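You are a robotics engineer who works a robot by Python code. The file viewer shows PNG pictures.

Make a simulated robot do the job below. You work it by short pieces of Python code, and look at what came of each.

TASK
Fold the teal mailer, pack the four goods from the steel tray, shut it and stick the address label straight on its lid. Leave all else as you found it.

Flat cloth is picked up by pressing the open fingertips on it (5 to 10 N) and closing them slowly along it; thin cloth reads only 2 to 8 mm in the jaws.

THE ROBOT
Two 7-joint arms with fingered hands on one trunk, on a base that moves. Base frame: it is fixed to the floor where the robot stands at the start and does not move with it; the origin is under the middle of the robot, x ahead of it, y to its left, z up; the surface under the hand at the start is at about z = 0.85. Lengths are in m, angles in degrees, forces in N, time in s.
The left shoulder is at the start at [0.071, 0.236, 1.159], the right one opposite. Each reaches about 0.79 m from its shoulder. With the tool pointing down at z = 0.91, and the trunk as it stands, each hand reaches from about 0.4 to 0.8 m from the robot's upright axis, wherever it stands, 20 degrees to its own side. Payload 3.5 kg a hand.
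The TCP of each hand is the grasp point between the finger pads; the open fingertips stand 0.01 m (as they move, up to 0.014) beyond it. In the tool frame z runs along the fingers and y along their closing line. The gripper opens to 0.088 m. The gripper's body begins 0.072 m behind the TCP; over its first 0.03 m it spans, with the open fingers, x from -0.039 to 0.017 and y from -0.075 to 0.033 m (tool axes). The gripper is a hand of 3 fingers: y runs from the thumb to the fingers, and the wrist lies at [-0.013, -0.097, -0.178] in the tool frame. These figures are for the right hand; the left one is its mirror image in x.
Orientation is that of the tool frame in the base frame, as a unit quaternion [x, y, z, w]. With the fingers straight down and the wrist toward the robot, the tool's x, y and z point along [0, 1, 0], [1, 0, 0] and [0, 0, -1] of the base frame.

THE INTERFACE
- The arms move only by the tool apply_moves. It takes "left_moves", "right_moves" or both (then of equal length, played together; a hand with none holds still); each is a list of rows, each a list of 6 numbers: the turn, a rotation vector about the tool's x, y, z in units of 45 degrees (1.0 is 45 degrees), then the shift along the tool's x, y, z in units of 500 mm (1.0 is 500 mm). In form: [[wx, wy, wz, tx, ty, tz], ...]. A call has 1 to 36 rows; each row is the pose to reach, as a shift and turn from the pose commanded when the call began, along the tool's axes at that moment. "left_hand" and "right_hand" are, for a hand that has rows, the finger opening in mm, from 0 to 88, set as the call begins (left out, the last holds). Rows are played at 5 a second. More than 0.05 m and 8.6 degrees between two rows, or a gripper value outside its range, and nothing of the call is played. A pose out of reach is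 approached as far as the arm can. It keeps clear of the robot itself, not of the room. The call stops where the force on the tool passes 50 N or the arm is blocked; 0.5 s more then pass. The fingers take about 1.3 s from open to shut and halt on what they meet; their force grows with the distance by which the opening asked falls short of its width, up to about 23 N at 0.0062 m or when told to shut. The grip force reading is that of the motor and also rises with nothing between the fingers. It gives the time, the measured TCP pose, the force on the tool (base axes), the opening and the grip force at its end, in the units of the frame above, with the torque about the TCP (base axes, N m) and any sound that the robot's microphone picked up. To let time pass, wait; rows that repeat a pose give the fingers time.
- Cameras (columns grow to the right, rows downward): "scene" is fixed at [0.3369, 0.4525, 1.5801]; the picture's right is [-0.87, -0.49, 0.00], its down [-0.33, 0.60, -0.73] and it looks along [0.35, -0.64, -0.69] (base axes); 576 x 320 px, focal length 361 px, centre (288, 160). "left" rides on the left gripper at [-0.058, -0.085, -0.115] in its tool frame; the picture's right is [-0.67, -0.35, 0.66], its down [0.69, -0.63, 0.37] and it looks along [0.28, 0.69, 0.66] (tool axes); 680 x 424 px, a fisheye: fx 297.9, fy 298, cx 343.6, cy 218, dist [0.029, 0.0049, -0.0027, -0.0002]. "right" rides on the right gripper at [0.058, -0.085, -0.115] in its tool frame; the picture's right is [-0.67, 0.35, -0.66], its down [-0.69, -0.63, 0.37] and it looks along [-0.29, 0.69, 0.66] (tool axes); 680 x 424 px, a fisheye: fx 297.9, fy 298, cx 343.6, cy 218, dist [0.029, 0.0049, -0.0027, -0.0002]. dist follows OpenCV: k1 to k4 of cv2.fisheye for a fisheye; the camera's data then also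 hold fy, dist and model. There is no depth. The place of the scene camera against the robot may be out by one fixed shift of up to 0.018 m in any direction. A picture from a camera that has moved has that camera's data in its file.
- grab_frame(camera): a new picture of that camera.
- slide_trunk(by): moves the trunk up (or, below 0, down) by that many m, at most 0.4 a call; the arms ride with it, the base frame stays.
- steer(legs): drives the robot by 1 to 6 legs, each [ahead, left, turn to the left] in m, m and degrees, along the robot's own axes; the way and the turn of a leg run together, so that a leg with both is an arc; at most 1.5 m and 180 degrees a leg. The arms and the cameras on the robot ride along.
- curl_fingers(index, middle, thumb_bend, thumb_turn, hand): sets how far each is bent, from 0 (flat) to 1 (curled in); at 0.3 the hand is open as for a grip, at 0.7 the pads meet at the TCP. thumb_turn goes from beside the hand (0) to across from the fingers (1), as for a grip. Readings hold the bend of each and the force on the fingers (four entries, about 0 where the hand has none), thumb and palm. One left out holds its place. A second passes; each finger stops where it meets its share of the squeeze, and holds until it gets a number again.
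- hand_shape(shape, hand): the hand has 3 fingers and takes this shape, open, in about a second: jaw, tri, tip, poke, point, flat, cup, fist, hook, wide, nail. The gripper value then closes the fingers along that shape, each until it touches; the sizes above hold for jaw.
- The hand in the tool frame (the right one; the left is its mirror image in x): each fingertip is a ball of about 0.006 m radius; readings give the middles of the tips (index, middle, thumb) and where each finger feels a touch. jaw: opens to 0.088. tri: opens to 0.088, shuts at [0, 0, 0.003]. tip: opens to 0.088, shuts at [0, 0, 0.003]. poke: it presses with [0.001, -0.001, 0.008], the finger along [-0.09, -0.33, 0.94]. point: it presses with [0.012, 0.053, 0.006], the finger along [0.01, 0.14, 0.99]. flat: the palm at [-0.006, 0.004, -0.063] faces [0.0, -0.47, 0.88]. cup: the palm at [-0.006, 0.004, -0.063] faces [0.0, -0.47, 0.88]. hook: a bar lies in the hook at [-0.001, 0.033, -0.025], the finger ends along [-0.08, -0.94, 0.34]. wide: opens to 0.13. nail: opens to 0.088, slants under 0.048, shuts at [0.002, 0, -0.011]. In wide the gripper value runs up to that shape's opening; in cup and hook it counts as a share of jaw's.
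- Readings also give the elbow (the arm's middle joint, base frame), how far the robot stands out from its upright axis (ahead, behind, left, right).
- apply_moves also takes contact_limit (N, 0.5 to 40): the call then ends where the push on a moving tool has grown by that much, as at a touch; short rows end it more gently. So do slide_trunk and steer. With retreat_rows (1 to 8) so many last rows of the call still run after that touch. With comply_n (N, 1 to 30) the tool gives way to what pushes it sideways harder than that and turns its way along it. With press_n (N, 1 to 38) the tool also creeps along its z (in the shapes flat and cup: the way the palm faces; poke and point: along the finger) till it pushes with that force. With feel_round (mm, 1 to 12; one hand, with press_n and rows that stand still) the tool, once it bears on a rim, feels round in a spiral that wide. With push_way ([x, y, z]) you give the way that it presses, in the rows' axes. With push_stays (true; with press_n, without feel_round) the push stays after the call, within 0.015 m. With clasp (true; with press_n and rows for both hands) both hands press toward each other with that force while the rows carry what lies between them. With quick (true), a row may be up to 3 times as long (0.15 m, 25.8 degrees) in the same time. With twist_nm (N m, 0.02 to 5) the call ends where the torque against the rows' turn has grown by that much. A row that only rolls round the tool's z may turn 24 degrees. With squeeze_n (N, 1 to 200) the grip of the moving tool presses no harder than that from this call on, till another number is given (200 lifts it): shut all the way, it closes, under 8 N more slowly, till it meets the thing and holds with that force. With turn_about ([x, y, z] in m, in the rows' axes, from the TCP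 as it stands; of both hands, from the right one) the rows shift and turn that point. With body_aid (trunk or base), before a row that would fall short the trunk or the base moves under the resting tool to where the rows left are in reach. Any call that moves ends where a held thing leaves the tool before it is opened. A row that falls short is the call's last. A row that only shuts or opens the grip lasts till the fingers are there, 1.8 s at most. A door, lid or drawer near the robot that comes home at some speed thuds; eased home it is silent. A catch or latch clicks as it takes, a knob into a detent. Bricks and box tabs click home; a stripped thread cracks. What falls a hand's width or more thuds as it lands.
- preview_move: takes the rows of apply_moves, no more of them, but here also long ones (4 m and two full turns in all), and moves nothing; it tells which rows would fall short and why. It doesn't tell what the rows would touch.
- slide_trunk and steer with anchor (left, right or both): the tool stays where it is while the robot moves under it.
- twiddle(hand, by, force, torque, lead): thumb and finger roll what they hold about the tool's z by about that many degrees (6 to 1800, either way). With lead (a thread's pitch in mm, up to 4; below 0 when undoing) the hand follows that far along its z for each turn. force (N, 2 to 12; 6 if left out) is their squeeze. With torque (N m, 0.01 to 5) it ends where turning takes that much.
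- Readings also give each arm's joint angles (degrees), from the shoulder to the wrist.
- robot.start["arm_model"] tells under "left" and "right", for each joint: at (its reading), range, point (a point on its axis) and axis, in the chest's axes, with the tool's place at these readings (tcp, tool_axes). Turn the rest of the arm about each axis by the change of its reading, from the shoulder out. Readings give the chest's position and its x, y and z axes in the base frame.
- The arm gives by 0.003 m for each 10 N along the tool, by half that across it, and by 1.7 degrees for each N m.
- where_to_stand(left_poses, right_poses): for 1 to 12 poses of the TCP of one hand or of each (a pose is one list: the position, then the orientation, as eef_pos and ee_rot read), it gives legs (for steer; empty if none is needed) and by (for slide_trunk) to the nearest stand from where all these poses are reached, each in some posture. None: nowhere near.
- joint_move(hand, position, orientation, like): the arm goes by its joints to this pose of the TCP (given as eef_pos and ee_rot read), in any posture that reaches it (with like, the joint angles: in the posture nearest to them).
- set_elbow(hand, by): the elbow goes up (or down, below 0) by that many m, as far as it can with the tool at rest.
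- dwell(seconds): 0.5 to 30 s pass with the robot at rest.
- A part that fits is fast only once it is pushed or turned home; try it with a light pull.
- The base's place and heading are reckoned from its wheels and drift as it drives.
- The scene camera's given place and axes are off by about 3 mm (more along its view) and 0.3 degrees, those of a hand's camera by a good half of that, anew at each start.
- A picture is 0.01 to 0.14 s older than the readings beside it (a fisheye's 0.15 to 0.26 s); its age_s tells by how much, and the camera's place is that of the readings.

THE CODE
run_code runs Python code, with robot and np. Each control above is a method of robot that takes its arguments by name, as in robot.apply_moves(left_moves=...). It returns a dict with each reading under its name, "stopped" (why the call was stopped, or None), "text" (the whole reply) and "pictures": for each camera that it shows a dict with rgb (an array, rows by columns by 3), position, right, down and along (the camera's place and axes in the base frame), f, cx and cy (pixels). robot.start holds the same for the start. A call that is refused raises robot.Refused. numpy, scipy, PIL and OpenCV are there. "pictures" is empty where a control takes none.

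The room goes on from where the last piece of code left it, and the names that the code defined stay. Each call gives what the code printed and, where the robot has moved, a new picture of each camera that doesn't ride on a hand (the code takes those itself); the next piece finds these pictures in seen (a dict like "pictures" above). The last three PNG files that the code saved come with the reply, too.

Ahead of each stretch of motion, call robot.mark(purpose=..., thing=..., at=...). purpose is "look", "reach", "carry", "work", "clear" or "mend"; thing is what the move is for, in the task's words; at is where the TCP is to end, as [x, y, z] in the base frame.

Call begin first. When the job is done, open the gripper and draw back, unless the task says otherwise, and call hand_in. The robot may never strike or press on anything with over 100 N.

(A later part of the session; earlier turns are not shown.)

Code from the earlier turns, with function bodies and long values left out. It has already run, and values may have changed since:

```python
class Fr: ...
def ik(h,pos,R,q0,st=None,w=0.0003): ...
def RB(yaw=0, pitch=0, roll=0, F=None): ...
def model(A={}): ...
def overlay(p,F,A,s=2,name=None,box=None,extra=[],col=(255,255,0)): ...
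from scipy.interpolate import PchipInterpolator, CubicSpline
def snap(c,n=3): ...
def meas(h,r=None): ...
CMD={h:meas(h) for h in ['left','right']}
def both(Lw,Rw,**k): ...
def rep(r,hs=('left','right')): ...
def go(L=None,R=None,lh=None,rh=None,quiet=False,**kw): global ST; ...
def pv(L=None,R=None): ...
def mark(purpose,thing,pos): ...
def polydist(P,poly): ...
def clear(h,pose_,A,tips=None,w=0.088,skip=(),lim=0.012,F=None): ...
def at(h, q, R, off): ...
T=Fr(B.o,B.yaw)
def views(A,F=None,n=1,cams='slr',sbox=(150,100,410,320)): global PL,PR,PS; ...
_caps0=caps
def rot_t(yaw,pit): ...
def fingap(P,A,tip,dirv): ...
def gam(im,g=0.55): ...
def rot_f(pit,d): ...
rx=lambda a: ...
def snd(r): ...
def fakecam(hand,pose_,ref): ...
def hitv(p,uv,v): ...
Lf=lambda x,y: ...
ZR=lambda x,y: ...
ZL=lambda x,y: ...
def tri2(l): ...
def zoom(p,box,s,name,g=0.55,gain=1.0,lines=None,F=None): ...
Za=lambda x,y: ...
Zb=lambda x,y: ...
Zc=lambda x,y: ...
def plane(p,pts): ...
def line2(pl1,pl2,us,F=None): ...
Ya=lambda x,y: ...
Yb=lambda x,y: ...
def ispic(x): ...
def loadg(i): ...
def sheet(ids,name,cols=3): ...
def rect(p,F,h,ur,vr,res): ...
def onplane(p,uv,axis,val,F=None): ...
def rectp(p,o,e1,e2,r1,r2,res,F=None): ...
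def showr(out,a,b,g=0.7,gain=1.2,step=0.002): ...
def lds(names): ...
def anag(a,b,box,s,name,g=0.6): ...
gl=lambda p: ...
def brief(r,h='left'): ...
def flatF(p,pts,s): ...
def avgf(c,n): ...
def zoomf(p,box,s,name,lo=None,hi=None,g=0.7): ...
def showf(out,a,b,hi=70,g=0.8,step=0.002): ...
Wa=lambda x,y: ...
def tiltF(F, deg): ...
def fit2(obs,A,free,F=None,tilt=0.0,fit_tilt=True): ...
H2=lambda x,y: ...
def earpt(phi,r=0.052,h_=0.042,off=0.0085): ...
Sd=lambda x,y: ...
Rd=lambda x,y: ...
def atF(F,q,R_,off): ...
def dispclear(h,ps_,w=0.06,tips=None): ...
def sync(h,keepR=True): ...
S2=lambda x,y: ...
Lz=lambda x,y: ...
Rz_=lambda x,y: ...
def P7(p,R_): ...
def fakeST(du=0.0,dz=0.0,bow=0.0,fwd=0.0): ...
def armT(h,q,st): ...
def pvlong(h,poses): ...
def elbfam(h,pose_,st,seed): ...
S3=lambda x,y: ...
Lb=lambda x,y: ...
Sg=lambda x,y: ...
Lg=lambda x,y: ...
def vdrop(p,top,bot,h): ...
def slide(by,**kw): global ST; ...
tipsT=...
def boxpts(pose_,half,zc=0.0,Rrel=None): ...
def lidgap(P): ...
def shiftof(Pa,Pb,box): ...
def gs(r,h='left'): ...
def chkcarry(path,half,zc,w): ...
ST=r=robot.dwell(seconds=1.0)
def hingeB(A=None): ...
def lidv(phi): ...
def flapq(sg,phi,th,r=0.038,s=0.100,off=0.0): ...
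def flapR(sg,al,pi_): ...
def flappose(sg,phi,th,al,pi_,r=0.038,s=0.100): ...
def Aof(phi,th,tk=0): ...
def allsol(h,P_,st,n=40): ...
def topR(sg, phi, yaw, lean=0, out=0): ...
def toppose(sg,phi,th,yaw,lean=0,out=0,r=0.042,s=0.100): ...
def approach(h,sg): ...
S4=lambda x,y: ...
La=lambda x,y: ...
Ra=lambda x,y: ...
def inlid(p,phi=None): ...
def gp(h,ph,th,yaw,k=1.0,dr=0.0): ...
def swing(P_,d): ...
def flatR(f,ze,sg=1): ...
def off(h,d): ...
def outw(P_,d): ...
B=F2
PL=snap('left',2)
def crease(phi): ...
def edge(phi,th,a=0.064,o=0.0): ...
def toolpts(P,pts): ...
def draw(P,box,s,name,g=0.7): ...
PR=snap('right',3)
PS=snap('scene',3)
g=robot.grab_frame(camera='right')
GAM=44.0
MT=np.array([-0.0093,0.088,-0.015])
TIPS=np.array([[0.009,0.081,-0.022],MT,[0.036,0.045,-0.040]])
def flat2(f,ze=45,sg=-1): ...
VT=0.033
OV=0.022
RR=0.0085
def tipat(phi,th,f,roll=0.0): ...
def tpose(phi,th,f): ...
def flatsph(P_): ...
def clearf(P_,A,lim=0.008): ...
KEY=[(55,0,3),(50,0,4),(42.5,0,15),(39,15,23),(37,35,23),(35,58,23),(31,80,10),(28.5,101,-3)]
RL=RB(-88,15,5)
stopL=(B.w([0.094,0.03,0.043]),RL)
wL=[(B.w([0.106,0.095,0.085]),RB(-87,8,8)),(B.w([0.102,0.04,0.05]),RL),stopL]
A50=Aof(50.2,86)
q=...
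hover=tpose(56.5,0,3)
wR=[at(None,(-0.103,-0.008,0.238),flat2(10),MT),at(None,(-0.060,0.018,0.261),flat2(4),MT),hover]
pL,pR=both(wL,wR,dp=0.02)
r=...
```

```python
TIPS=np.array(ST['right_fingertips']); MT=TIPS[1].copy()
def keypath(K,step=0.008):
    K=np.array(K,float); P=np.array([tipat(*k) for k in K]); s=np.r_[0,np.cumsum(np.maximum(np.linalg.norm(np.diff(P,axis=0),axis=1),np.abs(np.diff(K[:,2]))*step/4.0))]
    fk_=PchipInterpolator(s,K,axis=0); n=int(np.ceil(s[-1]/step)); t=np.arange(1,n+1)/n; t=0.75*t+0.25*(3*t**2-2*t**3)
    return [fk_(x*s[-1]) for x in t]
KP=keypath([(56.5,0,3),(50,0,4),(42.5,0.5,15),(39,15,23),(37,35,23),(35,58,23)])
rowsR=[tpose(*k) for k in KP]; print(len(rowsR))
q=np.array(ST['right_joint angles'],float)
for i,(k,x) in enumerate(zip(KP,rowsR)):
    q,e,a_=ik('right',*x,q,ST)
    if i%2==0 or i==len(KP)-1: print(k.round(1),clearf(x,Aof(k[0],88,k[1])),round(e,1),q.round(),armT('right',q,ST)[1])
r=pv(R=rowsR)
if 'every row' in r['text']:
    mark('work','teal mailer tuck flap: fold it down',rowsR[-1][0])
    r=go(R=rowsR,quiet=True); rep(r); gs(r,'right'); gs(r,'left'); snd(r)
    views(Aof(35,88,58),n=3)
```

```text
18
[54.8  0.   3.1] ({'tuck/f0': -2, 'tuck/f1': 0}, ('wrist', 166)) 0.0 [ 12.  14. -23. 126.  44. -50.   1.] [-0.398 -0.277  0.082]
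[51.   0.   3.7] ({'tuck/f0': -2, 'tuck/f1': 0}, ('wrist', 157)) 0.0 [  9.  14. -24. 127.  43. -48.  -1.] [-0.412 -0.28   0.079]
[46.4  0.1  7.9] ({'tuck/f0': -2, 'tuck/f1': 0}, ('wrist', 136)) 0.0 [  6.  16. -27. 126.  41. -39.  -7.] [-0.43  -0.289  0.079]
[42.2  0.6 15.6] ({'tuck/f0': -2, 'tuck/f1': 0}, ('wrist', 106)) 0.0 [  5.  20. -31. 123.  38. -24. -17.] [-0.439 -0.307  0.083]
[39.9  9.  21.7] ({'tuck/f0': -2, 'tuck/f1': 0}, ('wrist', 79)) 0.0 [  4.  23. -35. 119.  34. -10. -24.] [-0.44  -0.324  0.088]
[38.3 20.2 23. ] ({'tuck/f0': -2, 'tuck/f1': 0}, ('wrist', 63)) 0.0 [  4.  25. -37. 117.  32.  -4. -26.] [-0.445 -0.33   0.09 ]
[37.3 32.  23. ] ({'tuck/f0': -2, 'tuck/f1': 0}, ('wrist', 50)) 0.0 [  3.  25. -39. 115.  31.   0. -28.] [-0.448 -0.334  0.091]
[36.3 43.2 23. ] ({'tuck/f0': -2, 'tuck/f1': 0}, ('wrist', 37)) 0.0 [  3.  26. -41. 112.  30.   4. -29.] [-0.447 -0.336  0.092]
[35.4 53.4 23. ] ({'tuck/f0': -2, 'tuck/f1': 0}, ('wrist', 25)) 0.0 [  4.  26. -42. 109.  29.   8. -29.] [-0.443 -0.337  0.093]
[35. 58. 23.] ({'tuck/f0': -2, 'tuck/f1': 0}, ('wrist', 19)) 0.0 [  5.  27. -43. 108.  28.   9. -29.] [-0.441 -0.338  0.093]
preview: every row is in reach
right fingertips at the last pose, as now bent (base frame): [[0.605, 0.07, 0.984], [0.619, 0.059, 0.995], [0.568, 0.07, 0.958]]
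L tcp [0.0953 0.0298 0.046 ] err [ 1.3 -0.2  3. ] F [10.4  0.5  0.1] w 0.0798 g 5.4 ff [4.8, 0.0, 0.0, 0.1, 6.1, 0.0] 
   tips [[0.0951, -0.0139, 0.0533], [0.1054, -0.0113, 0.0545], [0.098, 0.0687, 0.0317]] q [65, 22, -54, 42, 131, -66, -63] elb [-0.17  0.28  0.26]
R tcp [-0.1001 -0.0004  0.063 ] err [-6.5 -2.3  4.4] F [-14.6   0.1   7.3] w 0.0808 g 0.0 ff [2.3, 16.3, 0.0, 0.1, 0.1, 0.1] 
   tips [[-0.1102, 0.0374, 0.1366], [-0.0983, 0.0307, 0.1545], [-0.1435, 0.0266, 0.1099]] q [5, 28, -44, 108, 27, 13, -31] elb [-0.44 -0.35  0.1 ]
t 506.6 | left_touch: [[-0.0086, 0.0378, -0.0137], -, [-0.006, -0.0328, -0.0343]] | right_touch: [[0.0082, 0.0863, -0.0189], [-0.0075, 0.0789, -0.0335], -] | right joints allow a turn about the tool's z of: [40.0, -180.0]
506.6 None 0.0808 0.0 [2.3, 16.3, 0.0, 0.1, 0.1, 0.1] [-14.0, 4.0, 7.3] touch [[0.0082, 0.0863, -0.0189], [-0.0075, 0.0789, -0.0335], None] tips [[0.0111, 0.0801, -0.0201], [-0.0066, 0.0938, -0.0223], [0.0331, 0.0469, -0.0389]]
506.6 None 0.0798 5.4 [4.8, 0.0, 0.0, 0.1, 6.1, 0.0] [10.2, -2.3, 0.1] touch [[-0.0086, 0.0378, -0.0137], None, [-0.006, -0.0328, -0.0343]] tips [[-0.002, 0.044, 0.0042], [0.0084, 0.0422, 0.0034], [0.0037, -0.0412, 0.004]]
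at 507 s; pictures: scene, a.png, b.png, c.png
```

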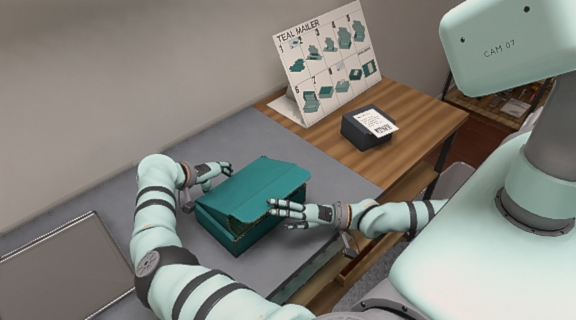

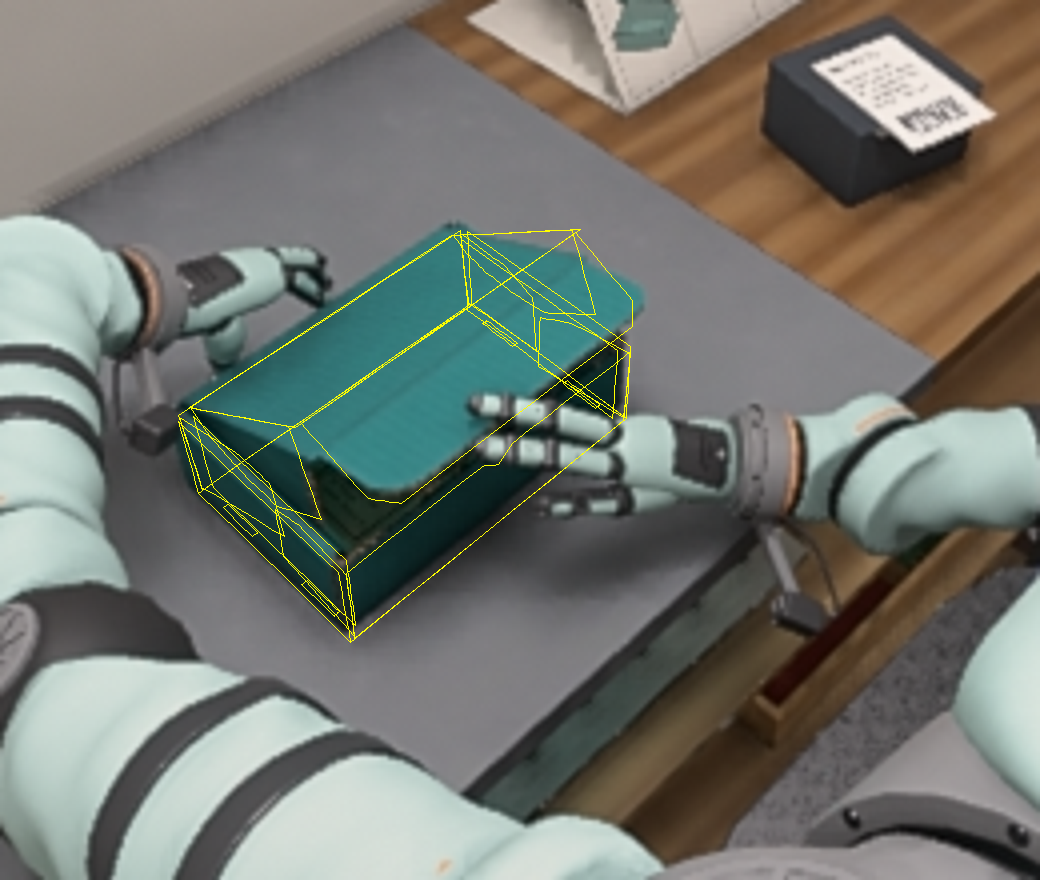

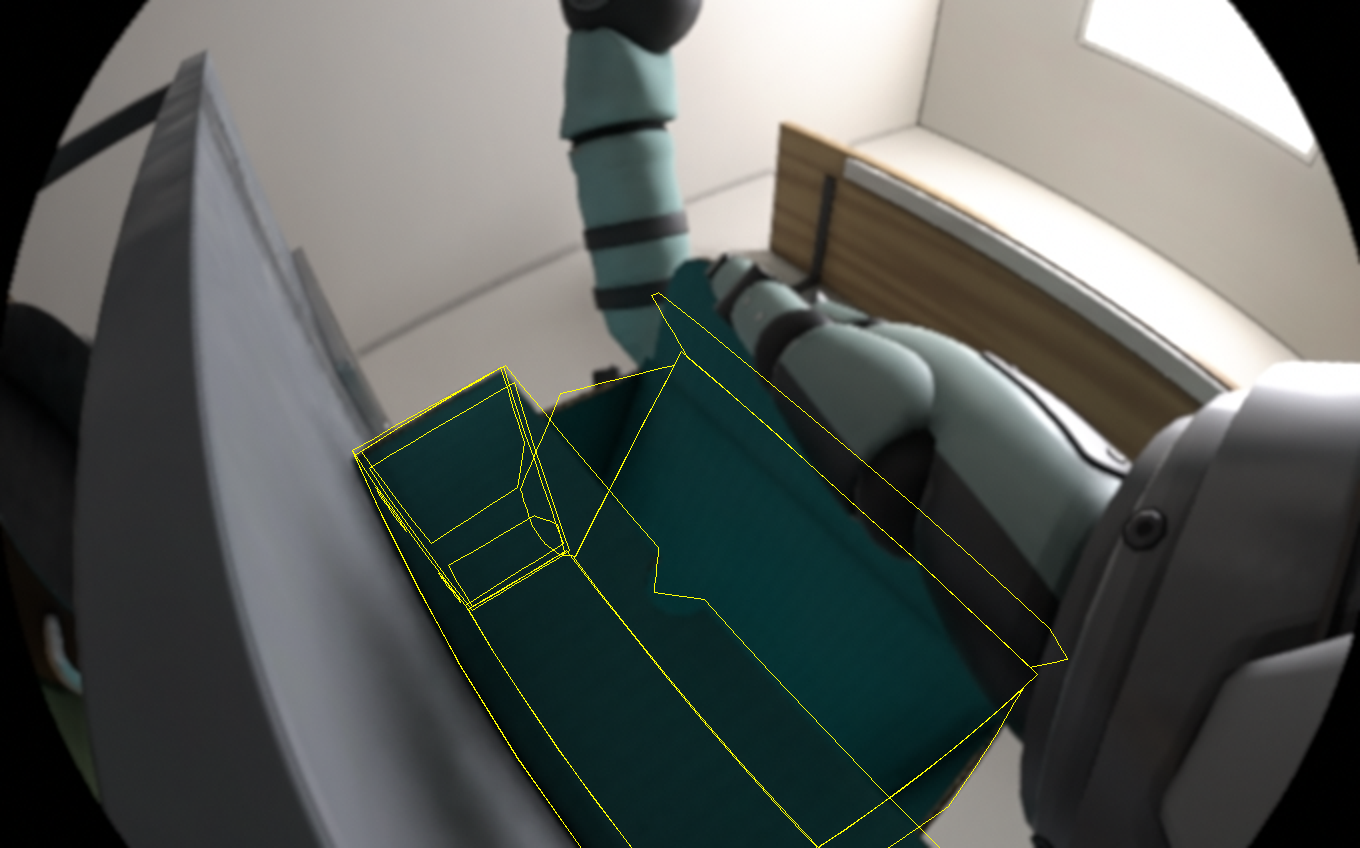

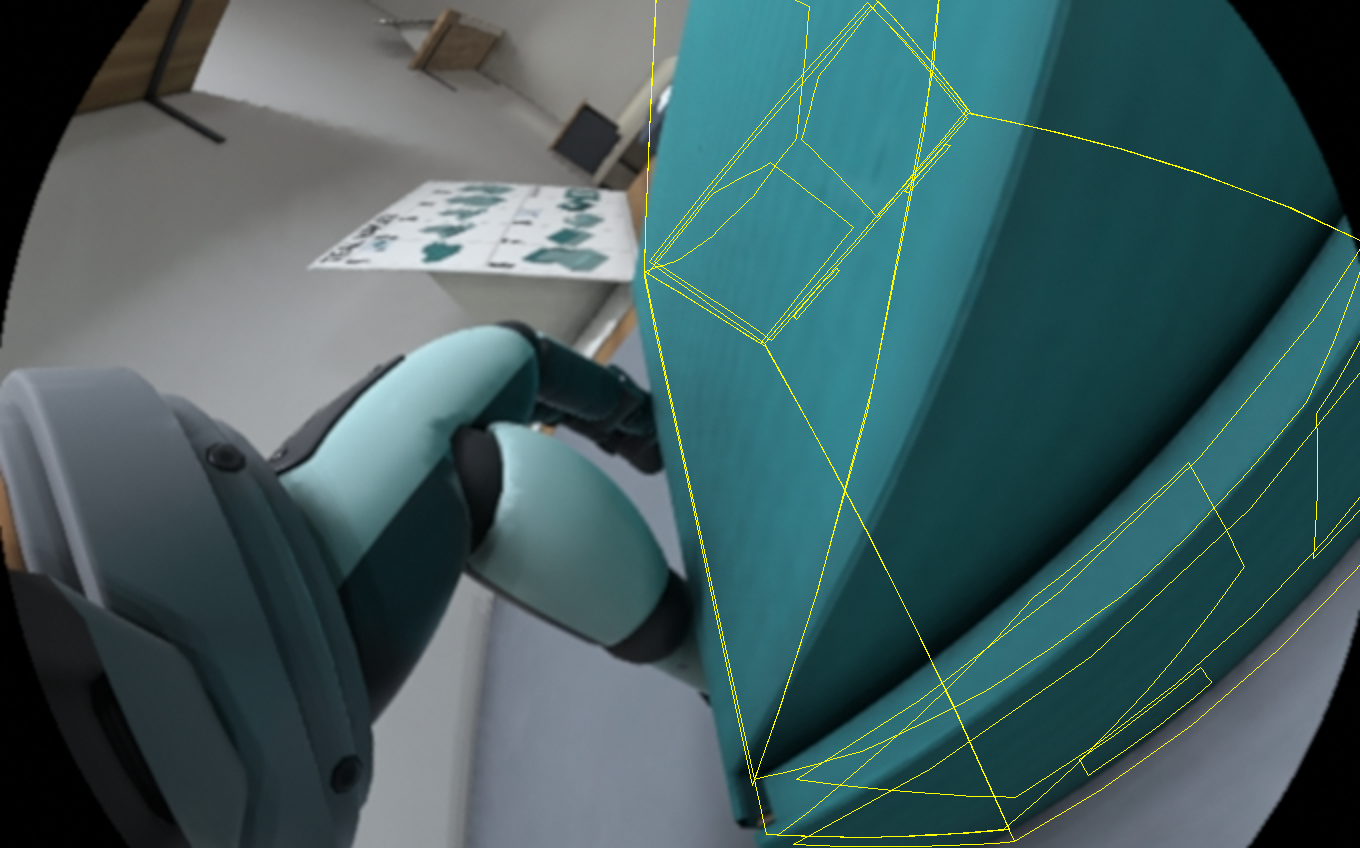

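```python
p_,R_=meas('right'); tc=B.l(p_+R_@np.array(ST['right_touch'][1])); ti=B.l(p_+R_@np.array(ST['right_touch'][0])); print('touch mid',tc.round(4),'idx',ti.round(4))
pl_,Rl_=meas('left'); print('left touches',[B.l(pl_+Rl_@np.array(x)).round(4).tolist() for x in ST['left_touch'] if x is not None])
zoom(PS,(185,145,325,265),8,'a.png',g=0.7); zoom(PR,(230,110,560,424),3.5,'b.png',g=0.45); zoom(PL,(300,0,680,424),2.5,'c.png',g=0.7)
```

```text
touch mid [-0.1083  0.0169  0.1469] idx [-0.1065  0.039   0.1422]
left touches [[0.0867, -0.0036, 0.0683], [0.085, 0.0699, 0.0699]]
at 507 s; pictures: a.png, b.png, c.png
```

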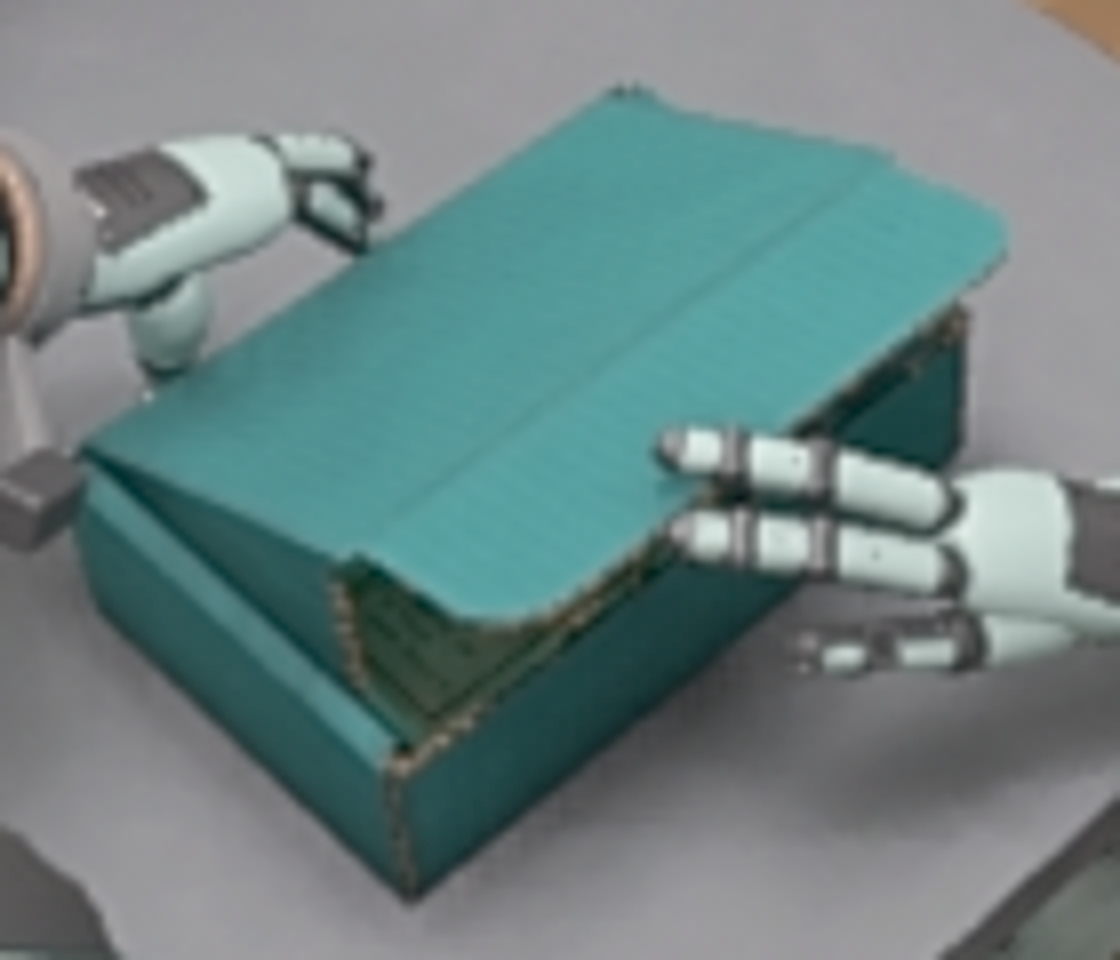

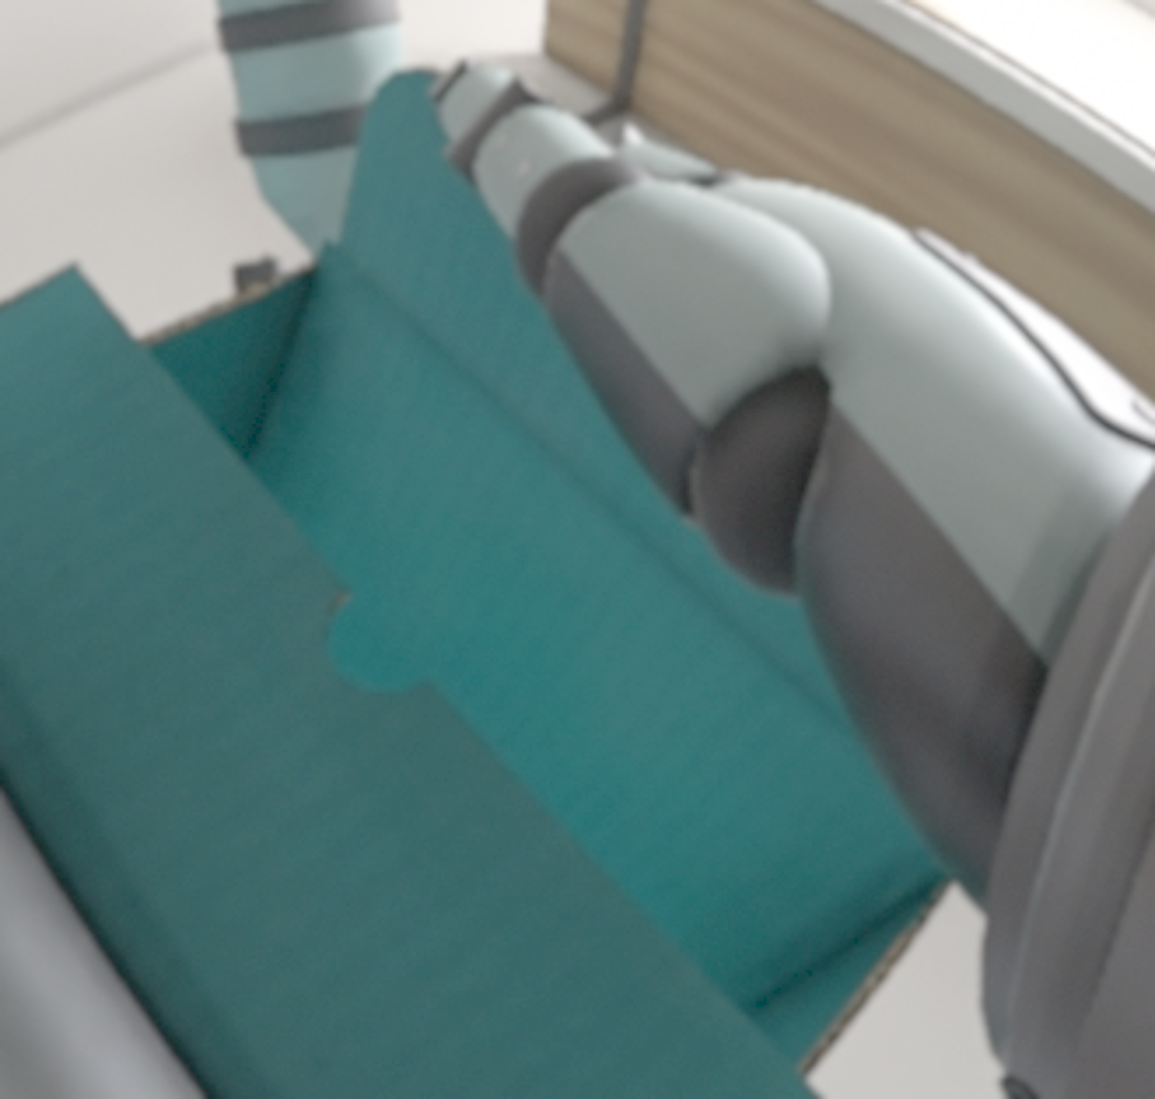

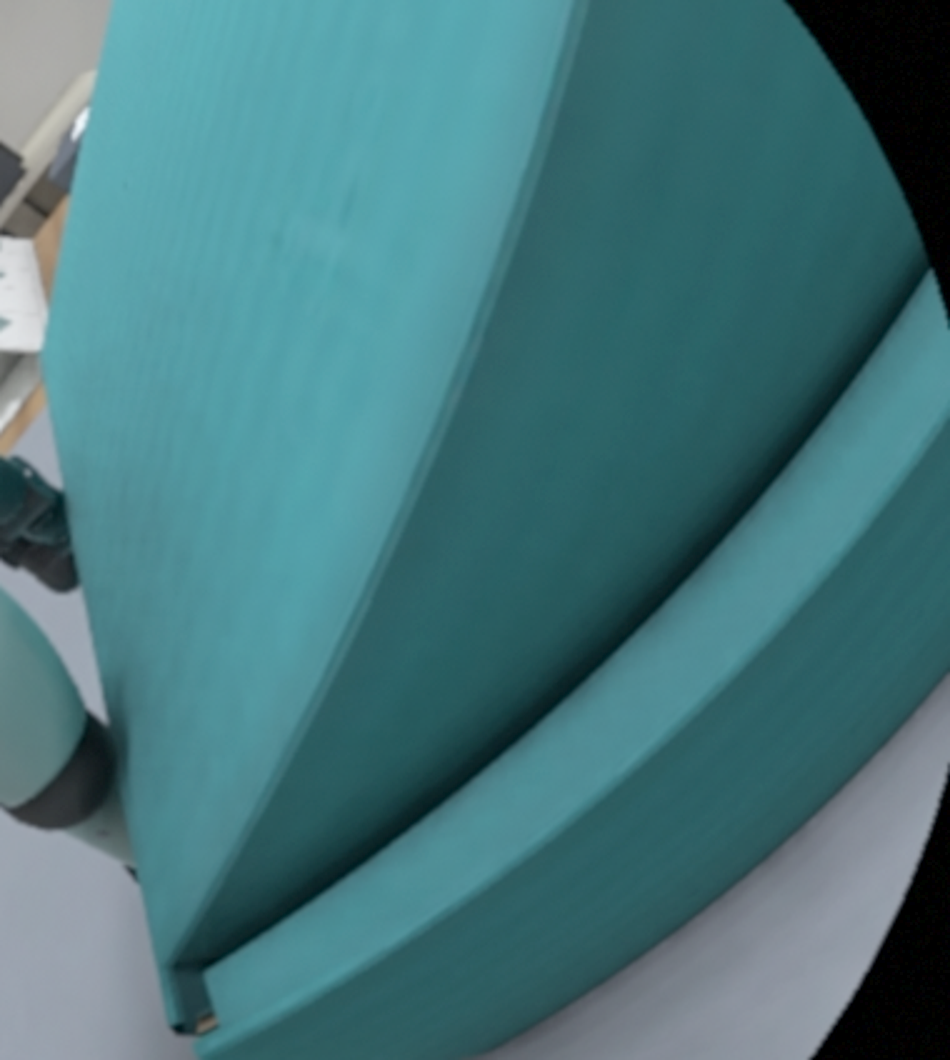

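```python
obs=[(PS,'lid',2,228.1,214.4),(PS,'lid',1,296.3,164.4),(PS,'lid',3,195.3,200.9),(PS,'front',5,234.8,240.6),(PS,'front',1,305.6,184.4),(PS,'front',6,236.5,257.5),(PS,'flL',5,230.6,231.3),(PS,'tuck',4,240,220.6),(PS,'tuck',3,251,222.8),(PS,'tuck',1,309.4,171.3),(PS,'tuck',2,310,178),
(PR,'lid',2,324.3,179.1),(PR,'front',5,251.7,185.1),(PR,'tuck',4,340,134.3),(PR,'flR',6,500.9,362.3),(PR,'flL',6,320,187.1),(PL,'lid',3,368,388)]
A2,F2,_=fit2(obs,Aof(24,88,8),['lid','tuck'],fit_tilt=False)
print('phi',180-A2['lid']-A2['back'])
overlay(PS,F2,A2,8,'a.png',box=(185,145,325,265)); overlay(PR,F2,A2,3.5,'b.png',box=(230,110,560,424)); overlay(PL,F2,A2,2.5,'c.png',box=(300,0,680,424))
print(np.array(ST['right_torque'])@B.R if 'right_torque' in ST else [k for k in ST if 'torq' in k])
```

```text
{'lid': 67.6, 'tuck': 10.0, 'du': 7.0, 'dv': 0.4, 'dyaw': 0.3, 'tilt': 0.0} res [4. 0. 0. 0. 0. 1. 0. 2. 0. 5. 1. 1. 2. 6. 8. 3. 2. 4. 2. 1. 1. 4. 0. 2.
 2. 3. 0. 0. 1. 1. 1. 1. 2. 5. 0.]
phi 25.947806299261416
['left_ft_torque', 'right_ft_torque']
at 507 s; pictures: a.png, b.png, c.png
```

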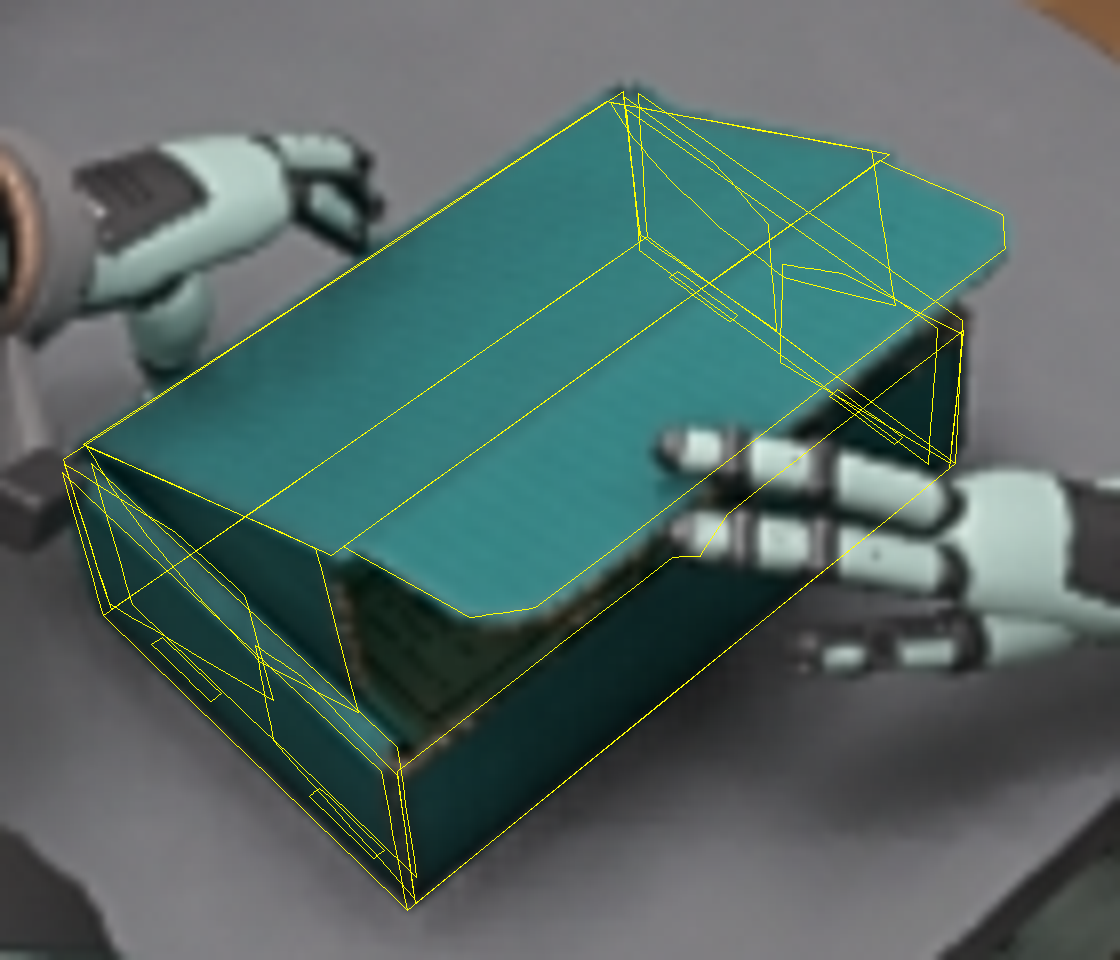

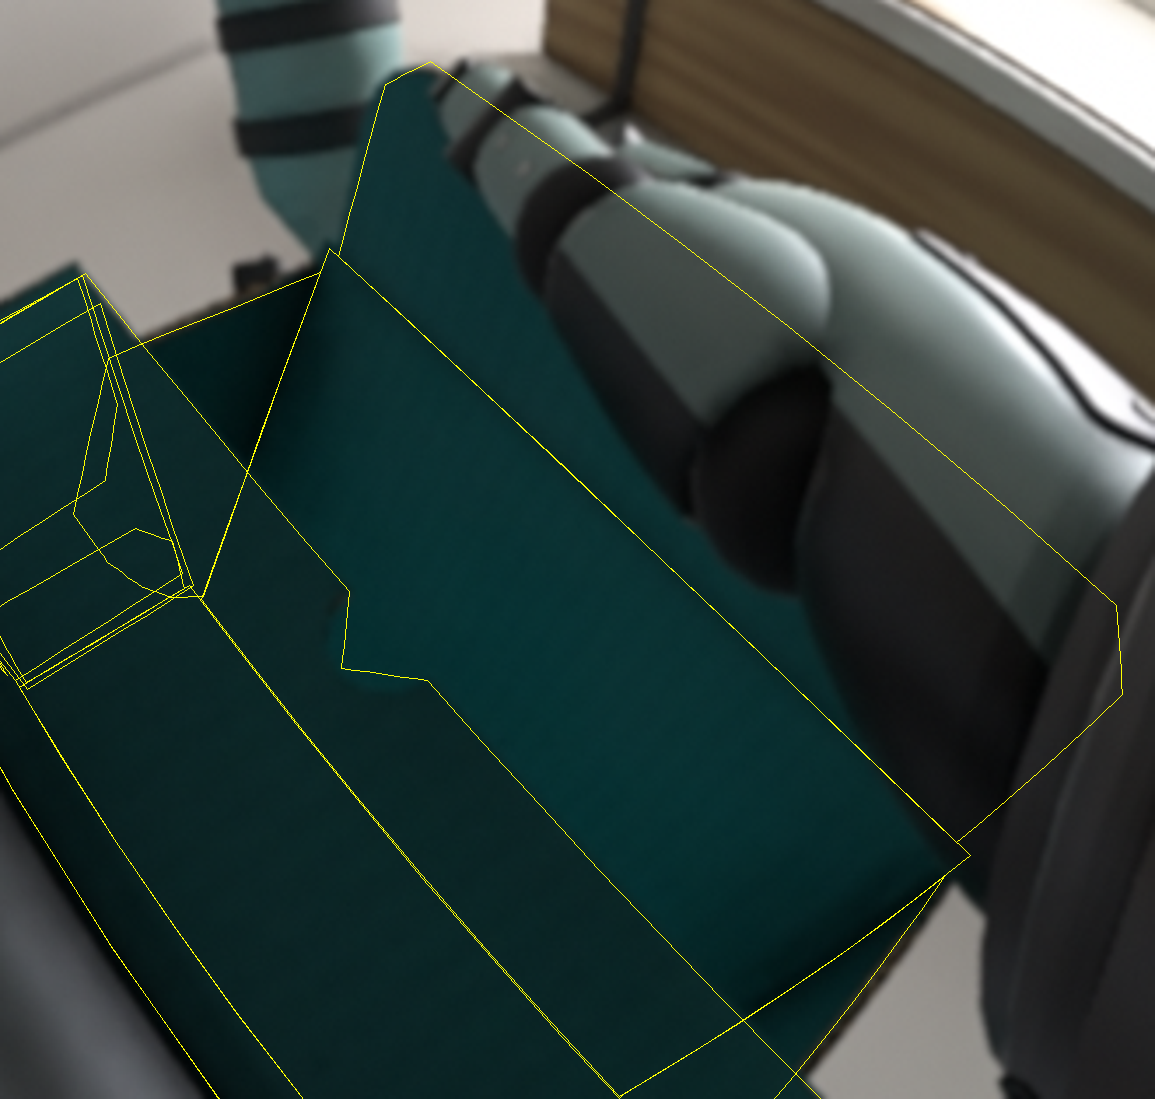

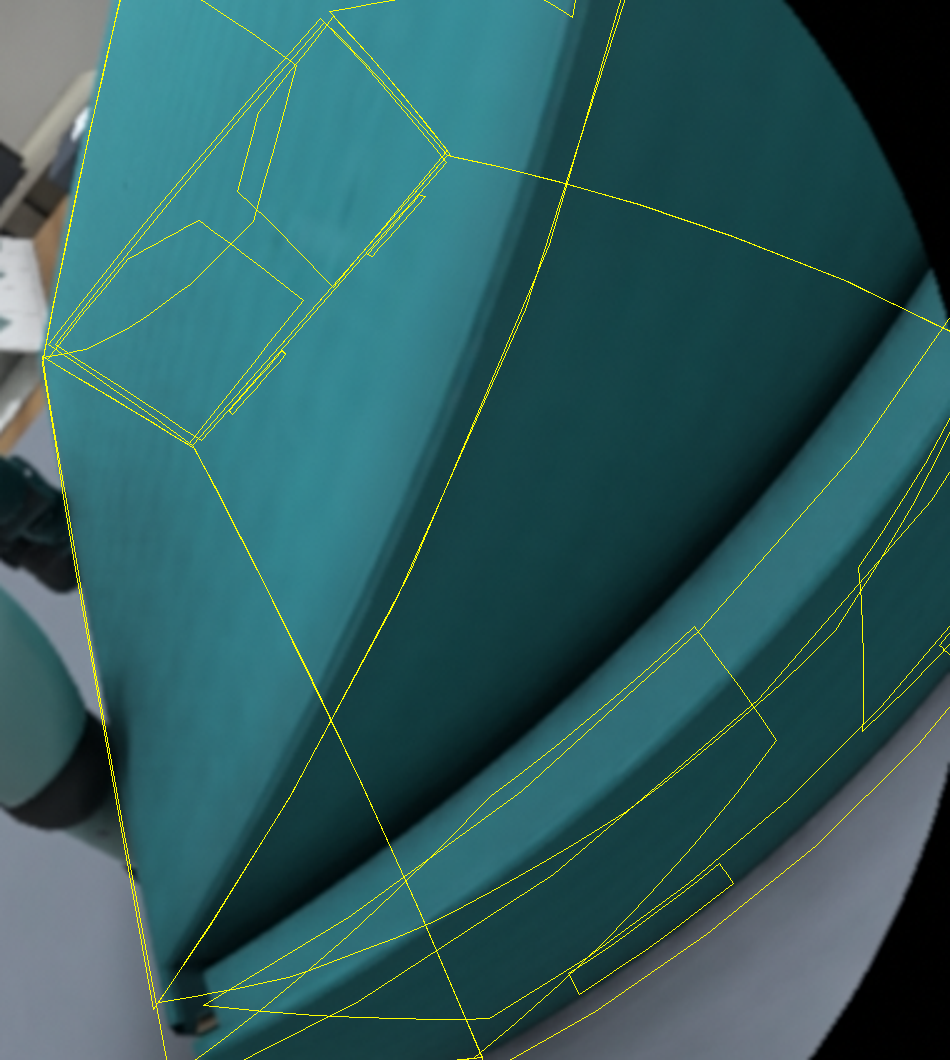

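```python
p0,R0c=CMD['right']; d=B.R@np.array([np.cos(np.radians(38)),0,-np.sin(np.radians(38))])
rowsR=[(p0+d*0.002*(i+1),R0c) for i in range(5)]
mark('work','teal mailer tuck flap: fold it down',rowsR[-1][0])
r=go(R=rowsR,quiet=True,contact_limit=8); rep(r); gs(r,'right'); gs(r,'left'); snd(r)
views(Aof(36,88,65),F=Fr(B.w([0.005,0,0]),B.yaw),n=3)
```

```text
L tcp [0.0954 0.0298 0.0454] err [ 1.4 -0.2  2.4] F [10.   0.6  2.7] w 0.081 g 2.4 ff [6.2, 0.0, 0.1, 0.1, 4.2, 0.1] 
   tips [[0.0945, -0.0122, 0.0524], [0.1061, -0.0137, 0.0538], [0.0969, 0.073, 0.0323]] q [65, 22, -54, 43, 131, -65, -62] elb [-0.17  0.29  0.26]
R tcp [-0.089   0.0016  0.0529] err [-3.2 -0.3  0.4] F [-7.4 -0.2  2.5] w 0.0808 g 0.0 ff [10.2, 16.8, 0.0, 0.1, 0.1, 0.0] 
   tips [[-0.0918, 0.0388, 0.1185], [-0.0773, 0.0301, 0.1379], [-0.1315, 0.0295, 0.1001]] q [6, 27, -44, 106, 27, 13, -30] elb [-0.43 -0.35  0.1 ]
t 508.2 | left_touch: [[-0.0084, 0.0357, -0.0146], -, [-0.0075, -0.0365, -0.0338]] | right_touch: [[0.0048, 0.0776, -0.016], [-0.012, 0.0689, -0.0281], -] | right joints allow a turn about the tool's z of: [40.0, -180.0]
508.2 None 0.0808 0.0 [10.2, 16.8, 0.0, 0.1, 0.1, 0.0] [-7.2, 1.8, 2.5] touch [[0.0048, 0.0776, -0.016], [-0.012, 0.0689, -0.0281], None] tips [[0.0084, 0.0739, -0.013], [-0.0128, 0.0882, -0.0153], [0.0331, 0.0469, -0.0389]]
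508.2 None 0.081 2.4 [6.2, 0.0, 0.1, 0.1, 4.2, 0.1] [9.8, -2.1, 2.7] touch [[-0.0084, 0.0357, -0.0146], None, [-0.0075, -0.0365, -0.0338]] tips [[-0.0027, 0.0423, 0.004], [0.0089, 0.0445, 0.004], [0.0029, -0.045, 0.0017]]
at 508 s; pictures: scene, a.png, b.png, c.png
```

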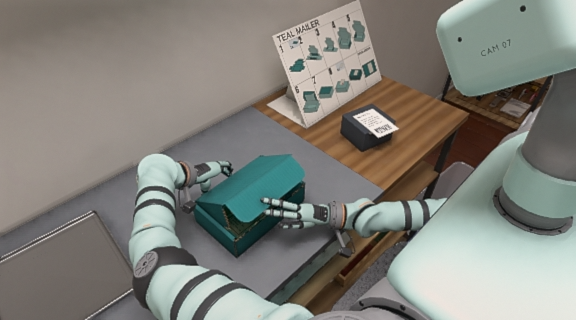

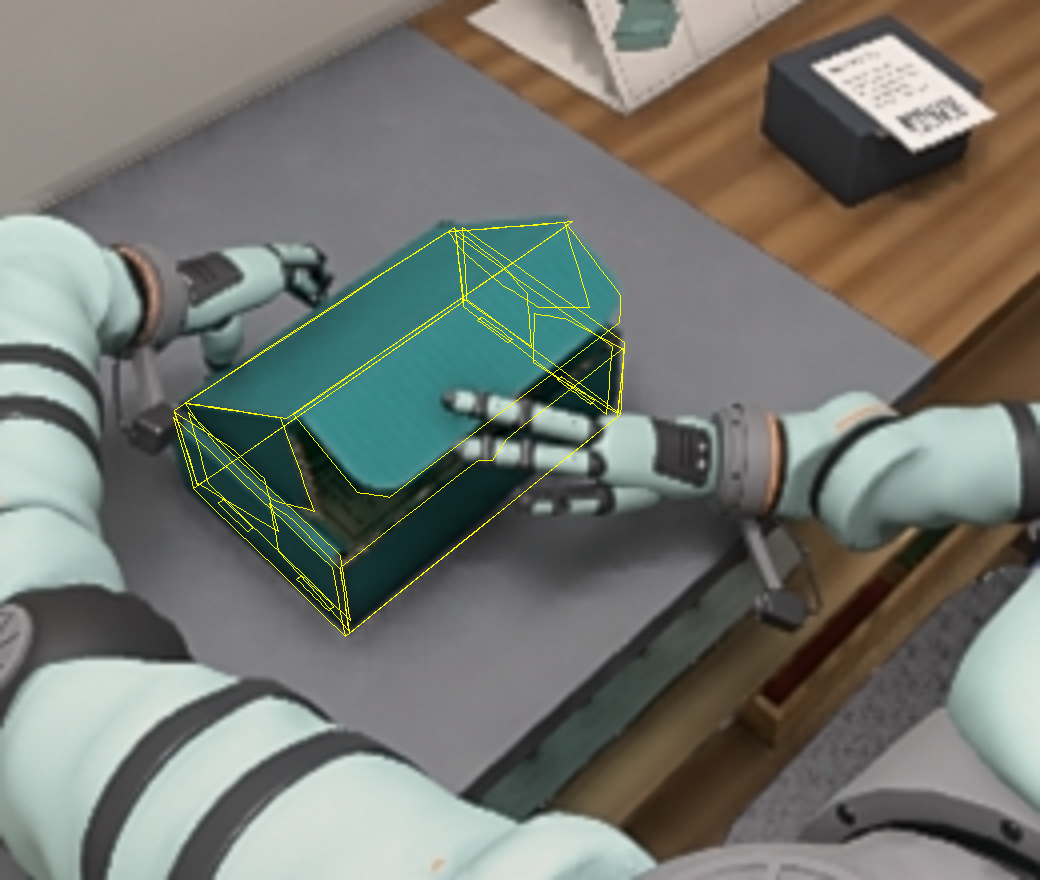

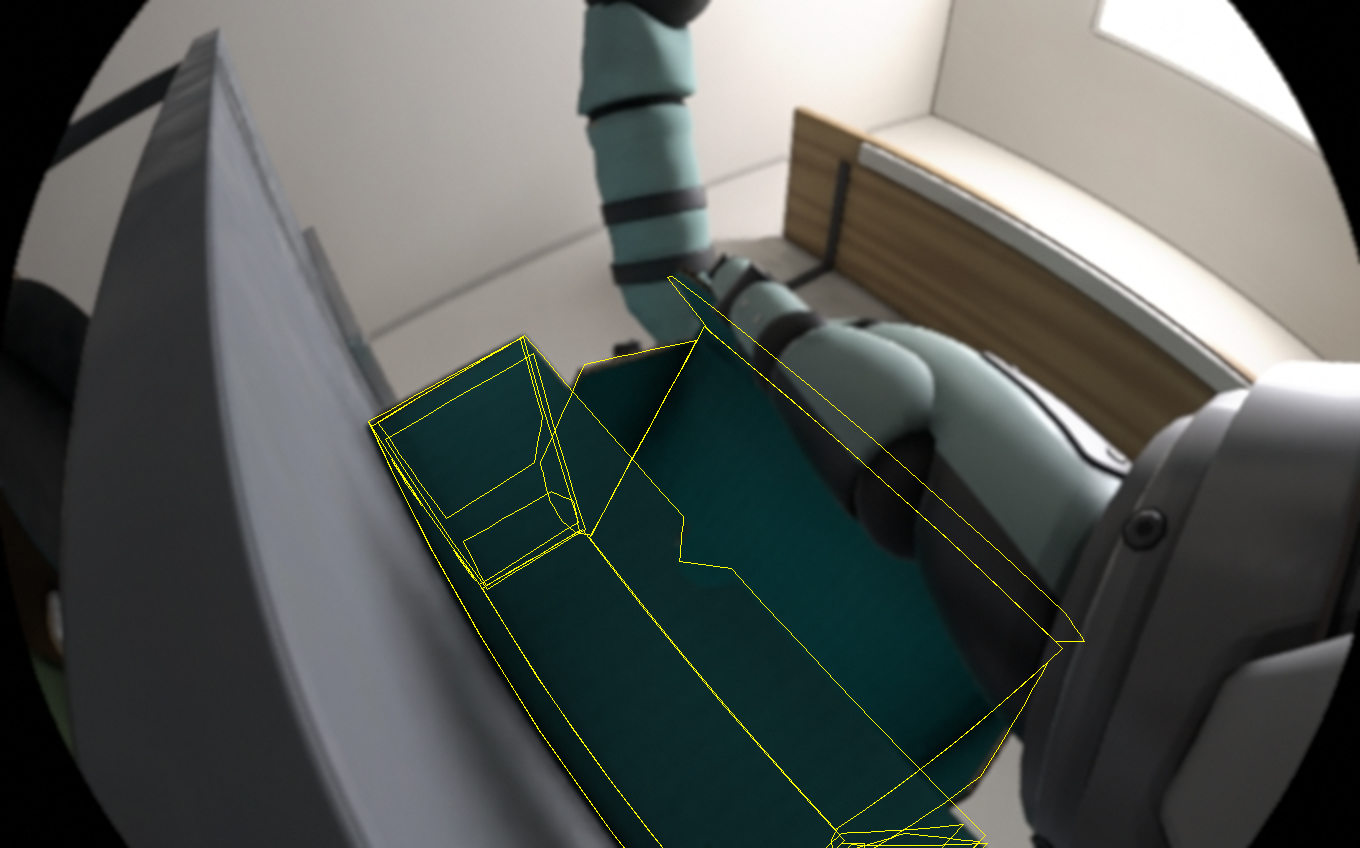

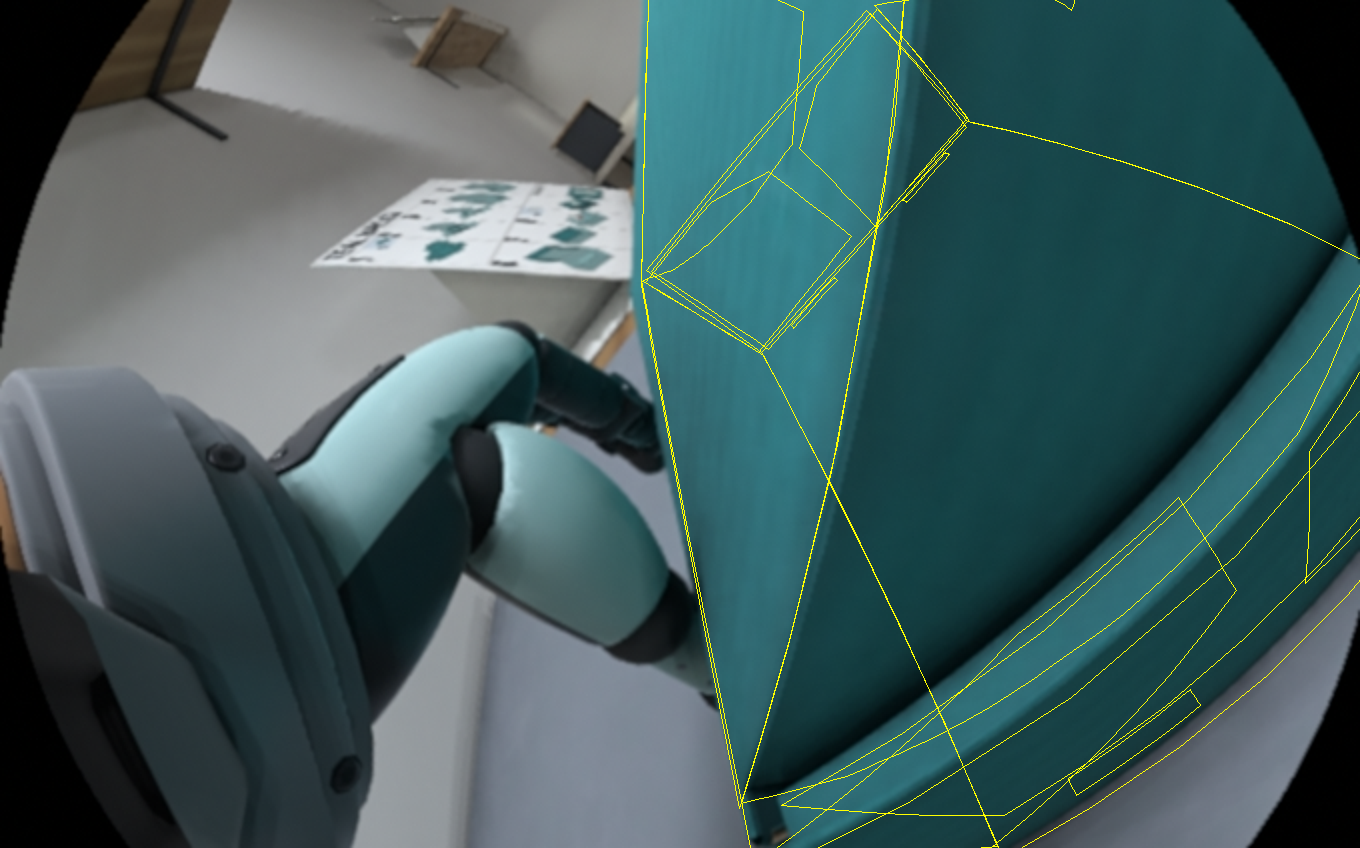

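```python
p_,R_=meas('right'); tc=B.l(p_+R_@np.array(ST['right_touch'][1])); ti=B.l(p_+R_@np.array(ST['right_touch'][0])); print('touch mid',tc.round(4),'idx',ti.round(4),'tips',tipsT('right',B).tolist(),ST['right_bend'])
pl_,Rl_=meas('left'); print('left touches',[B.l(pl_+Rl_@np.array(x)).round(4).tolist() for x in ST['left_touch'] if x is not None])
PS=snap('scene',6); PR=snap('right',3)
zoom(PS,(185,145,325,265),8,'a.png',g=0.7); zoom(PR,(230,110,560,424),3.5,'b.png',g=0.45); zoom(PS,(250,190,290,222),28,'c.png',g=0.7)
```

```text
touch mid [-0.0906  0.0144  0.1272] idx [-0.091   0.0367  0.1241] tips [[-0.0918, 0.0388, 0.1185], [-0.0773, 0.0301, 0.1379], [-0.1315, 0.0295, 0.1001]] [0.07, 0.01, 0.7, 0.03]
left touches [[0.0869, -0.0014, 0.0681], [0.0837, 0.0733, 0.0678]]
at 508 s; pictures: a.png, b.png, c.png
```

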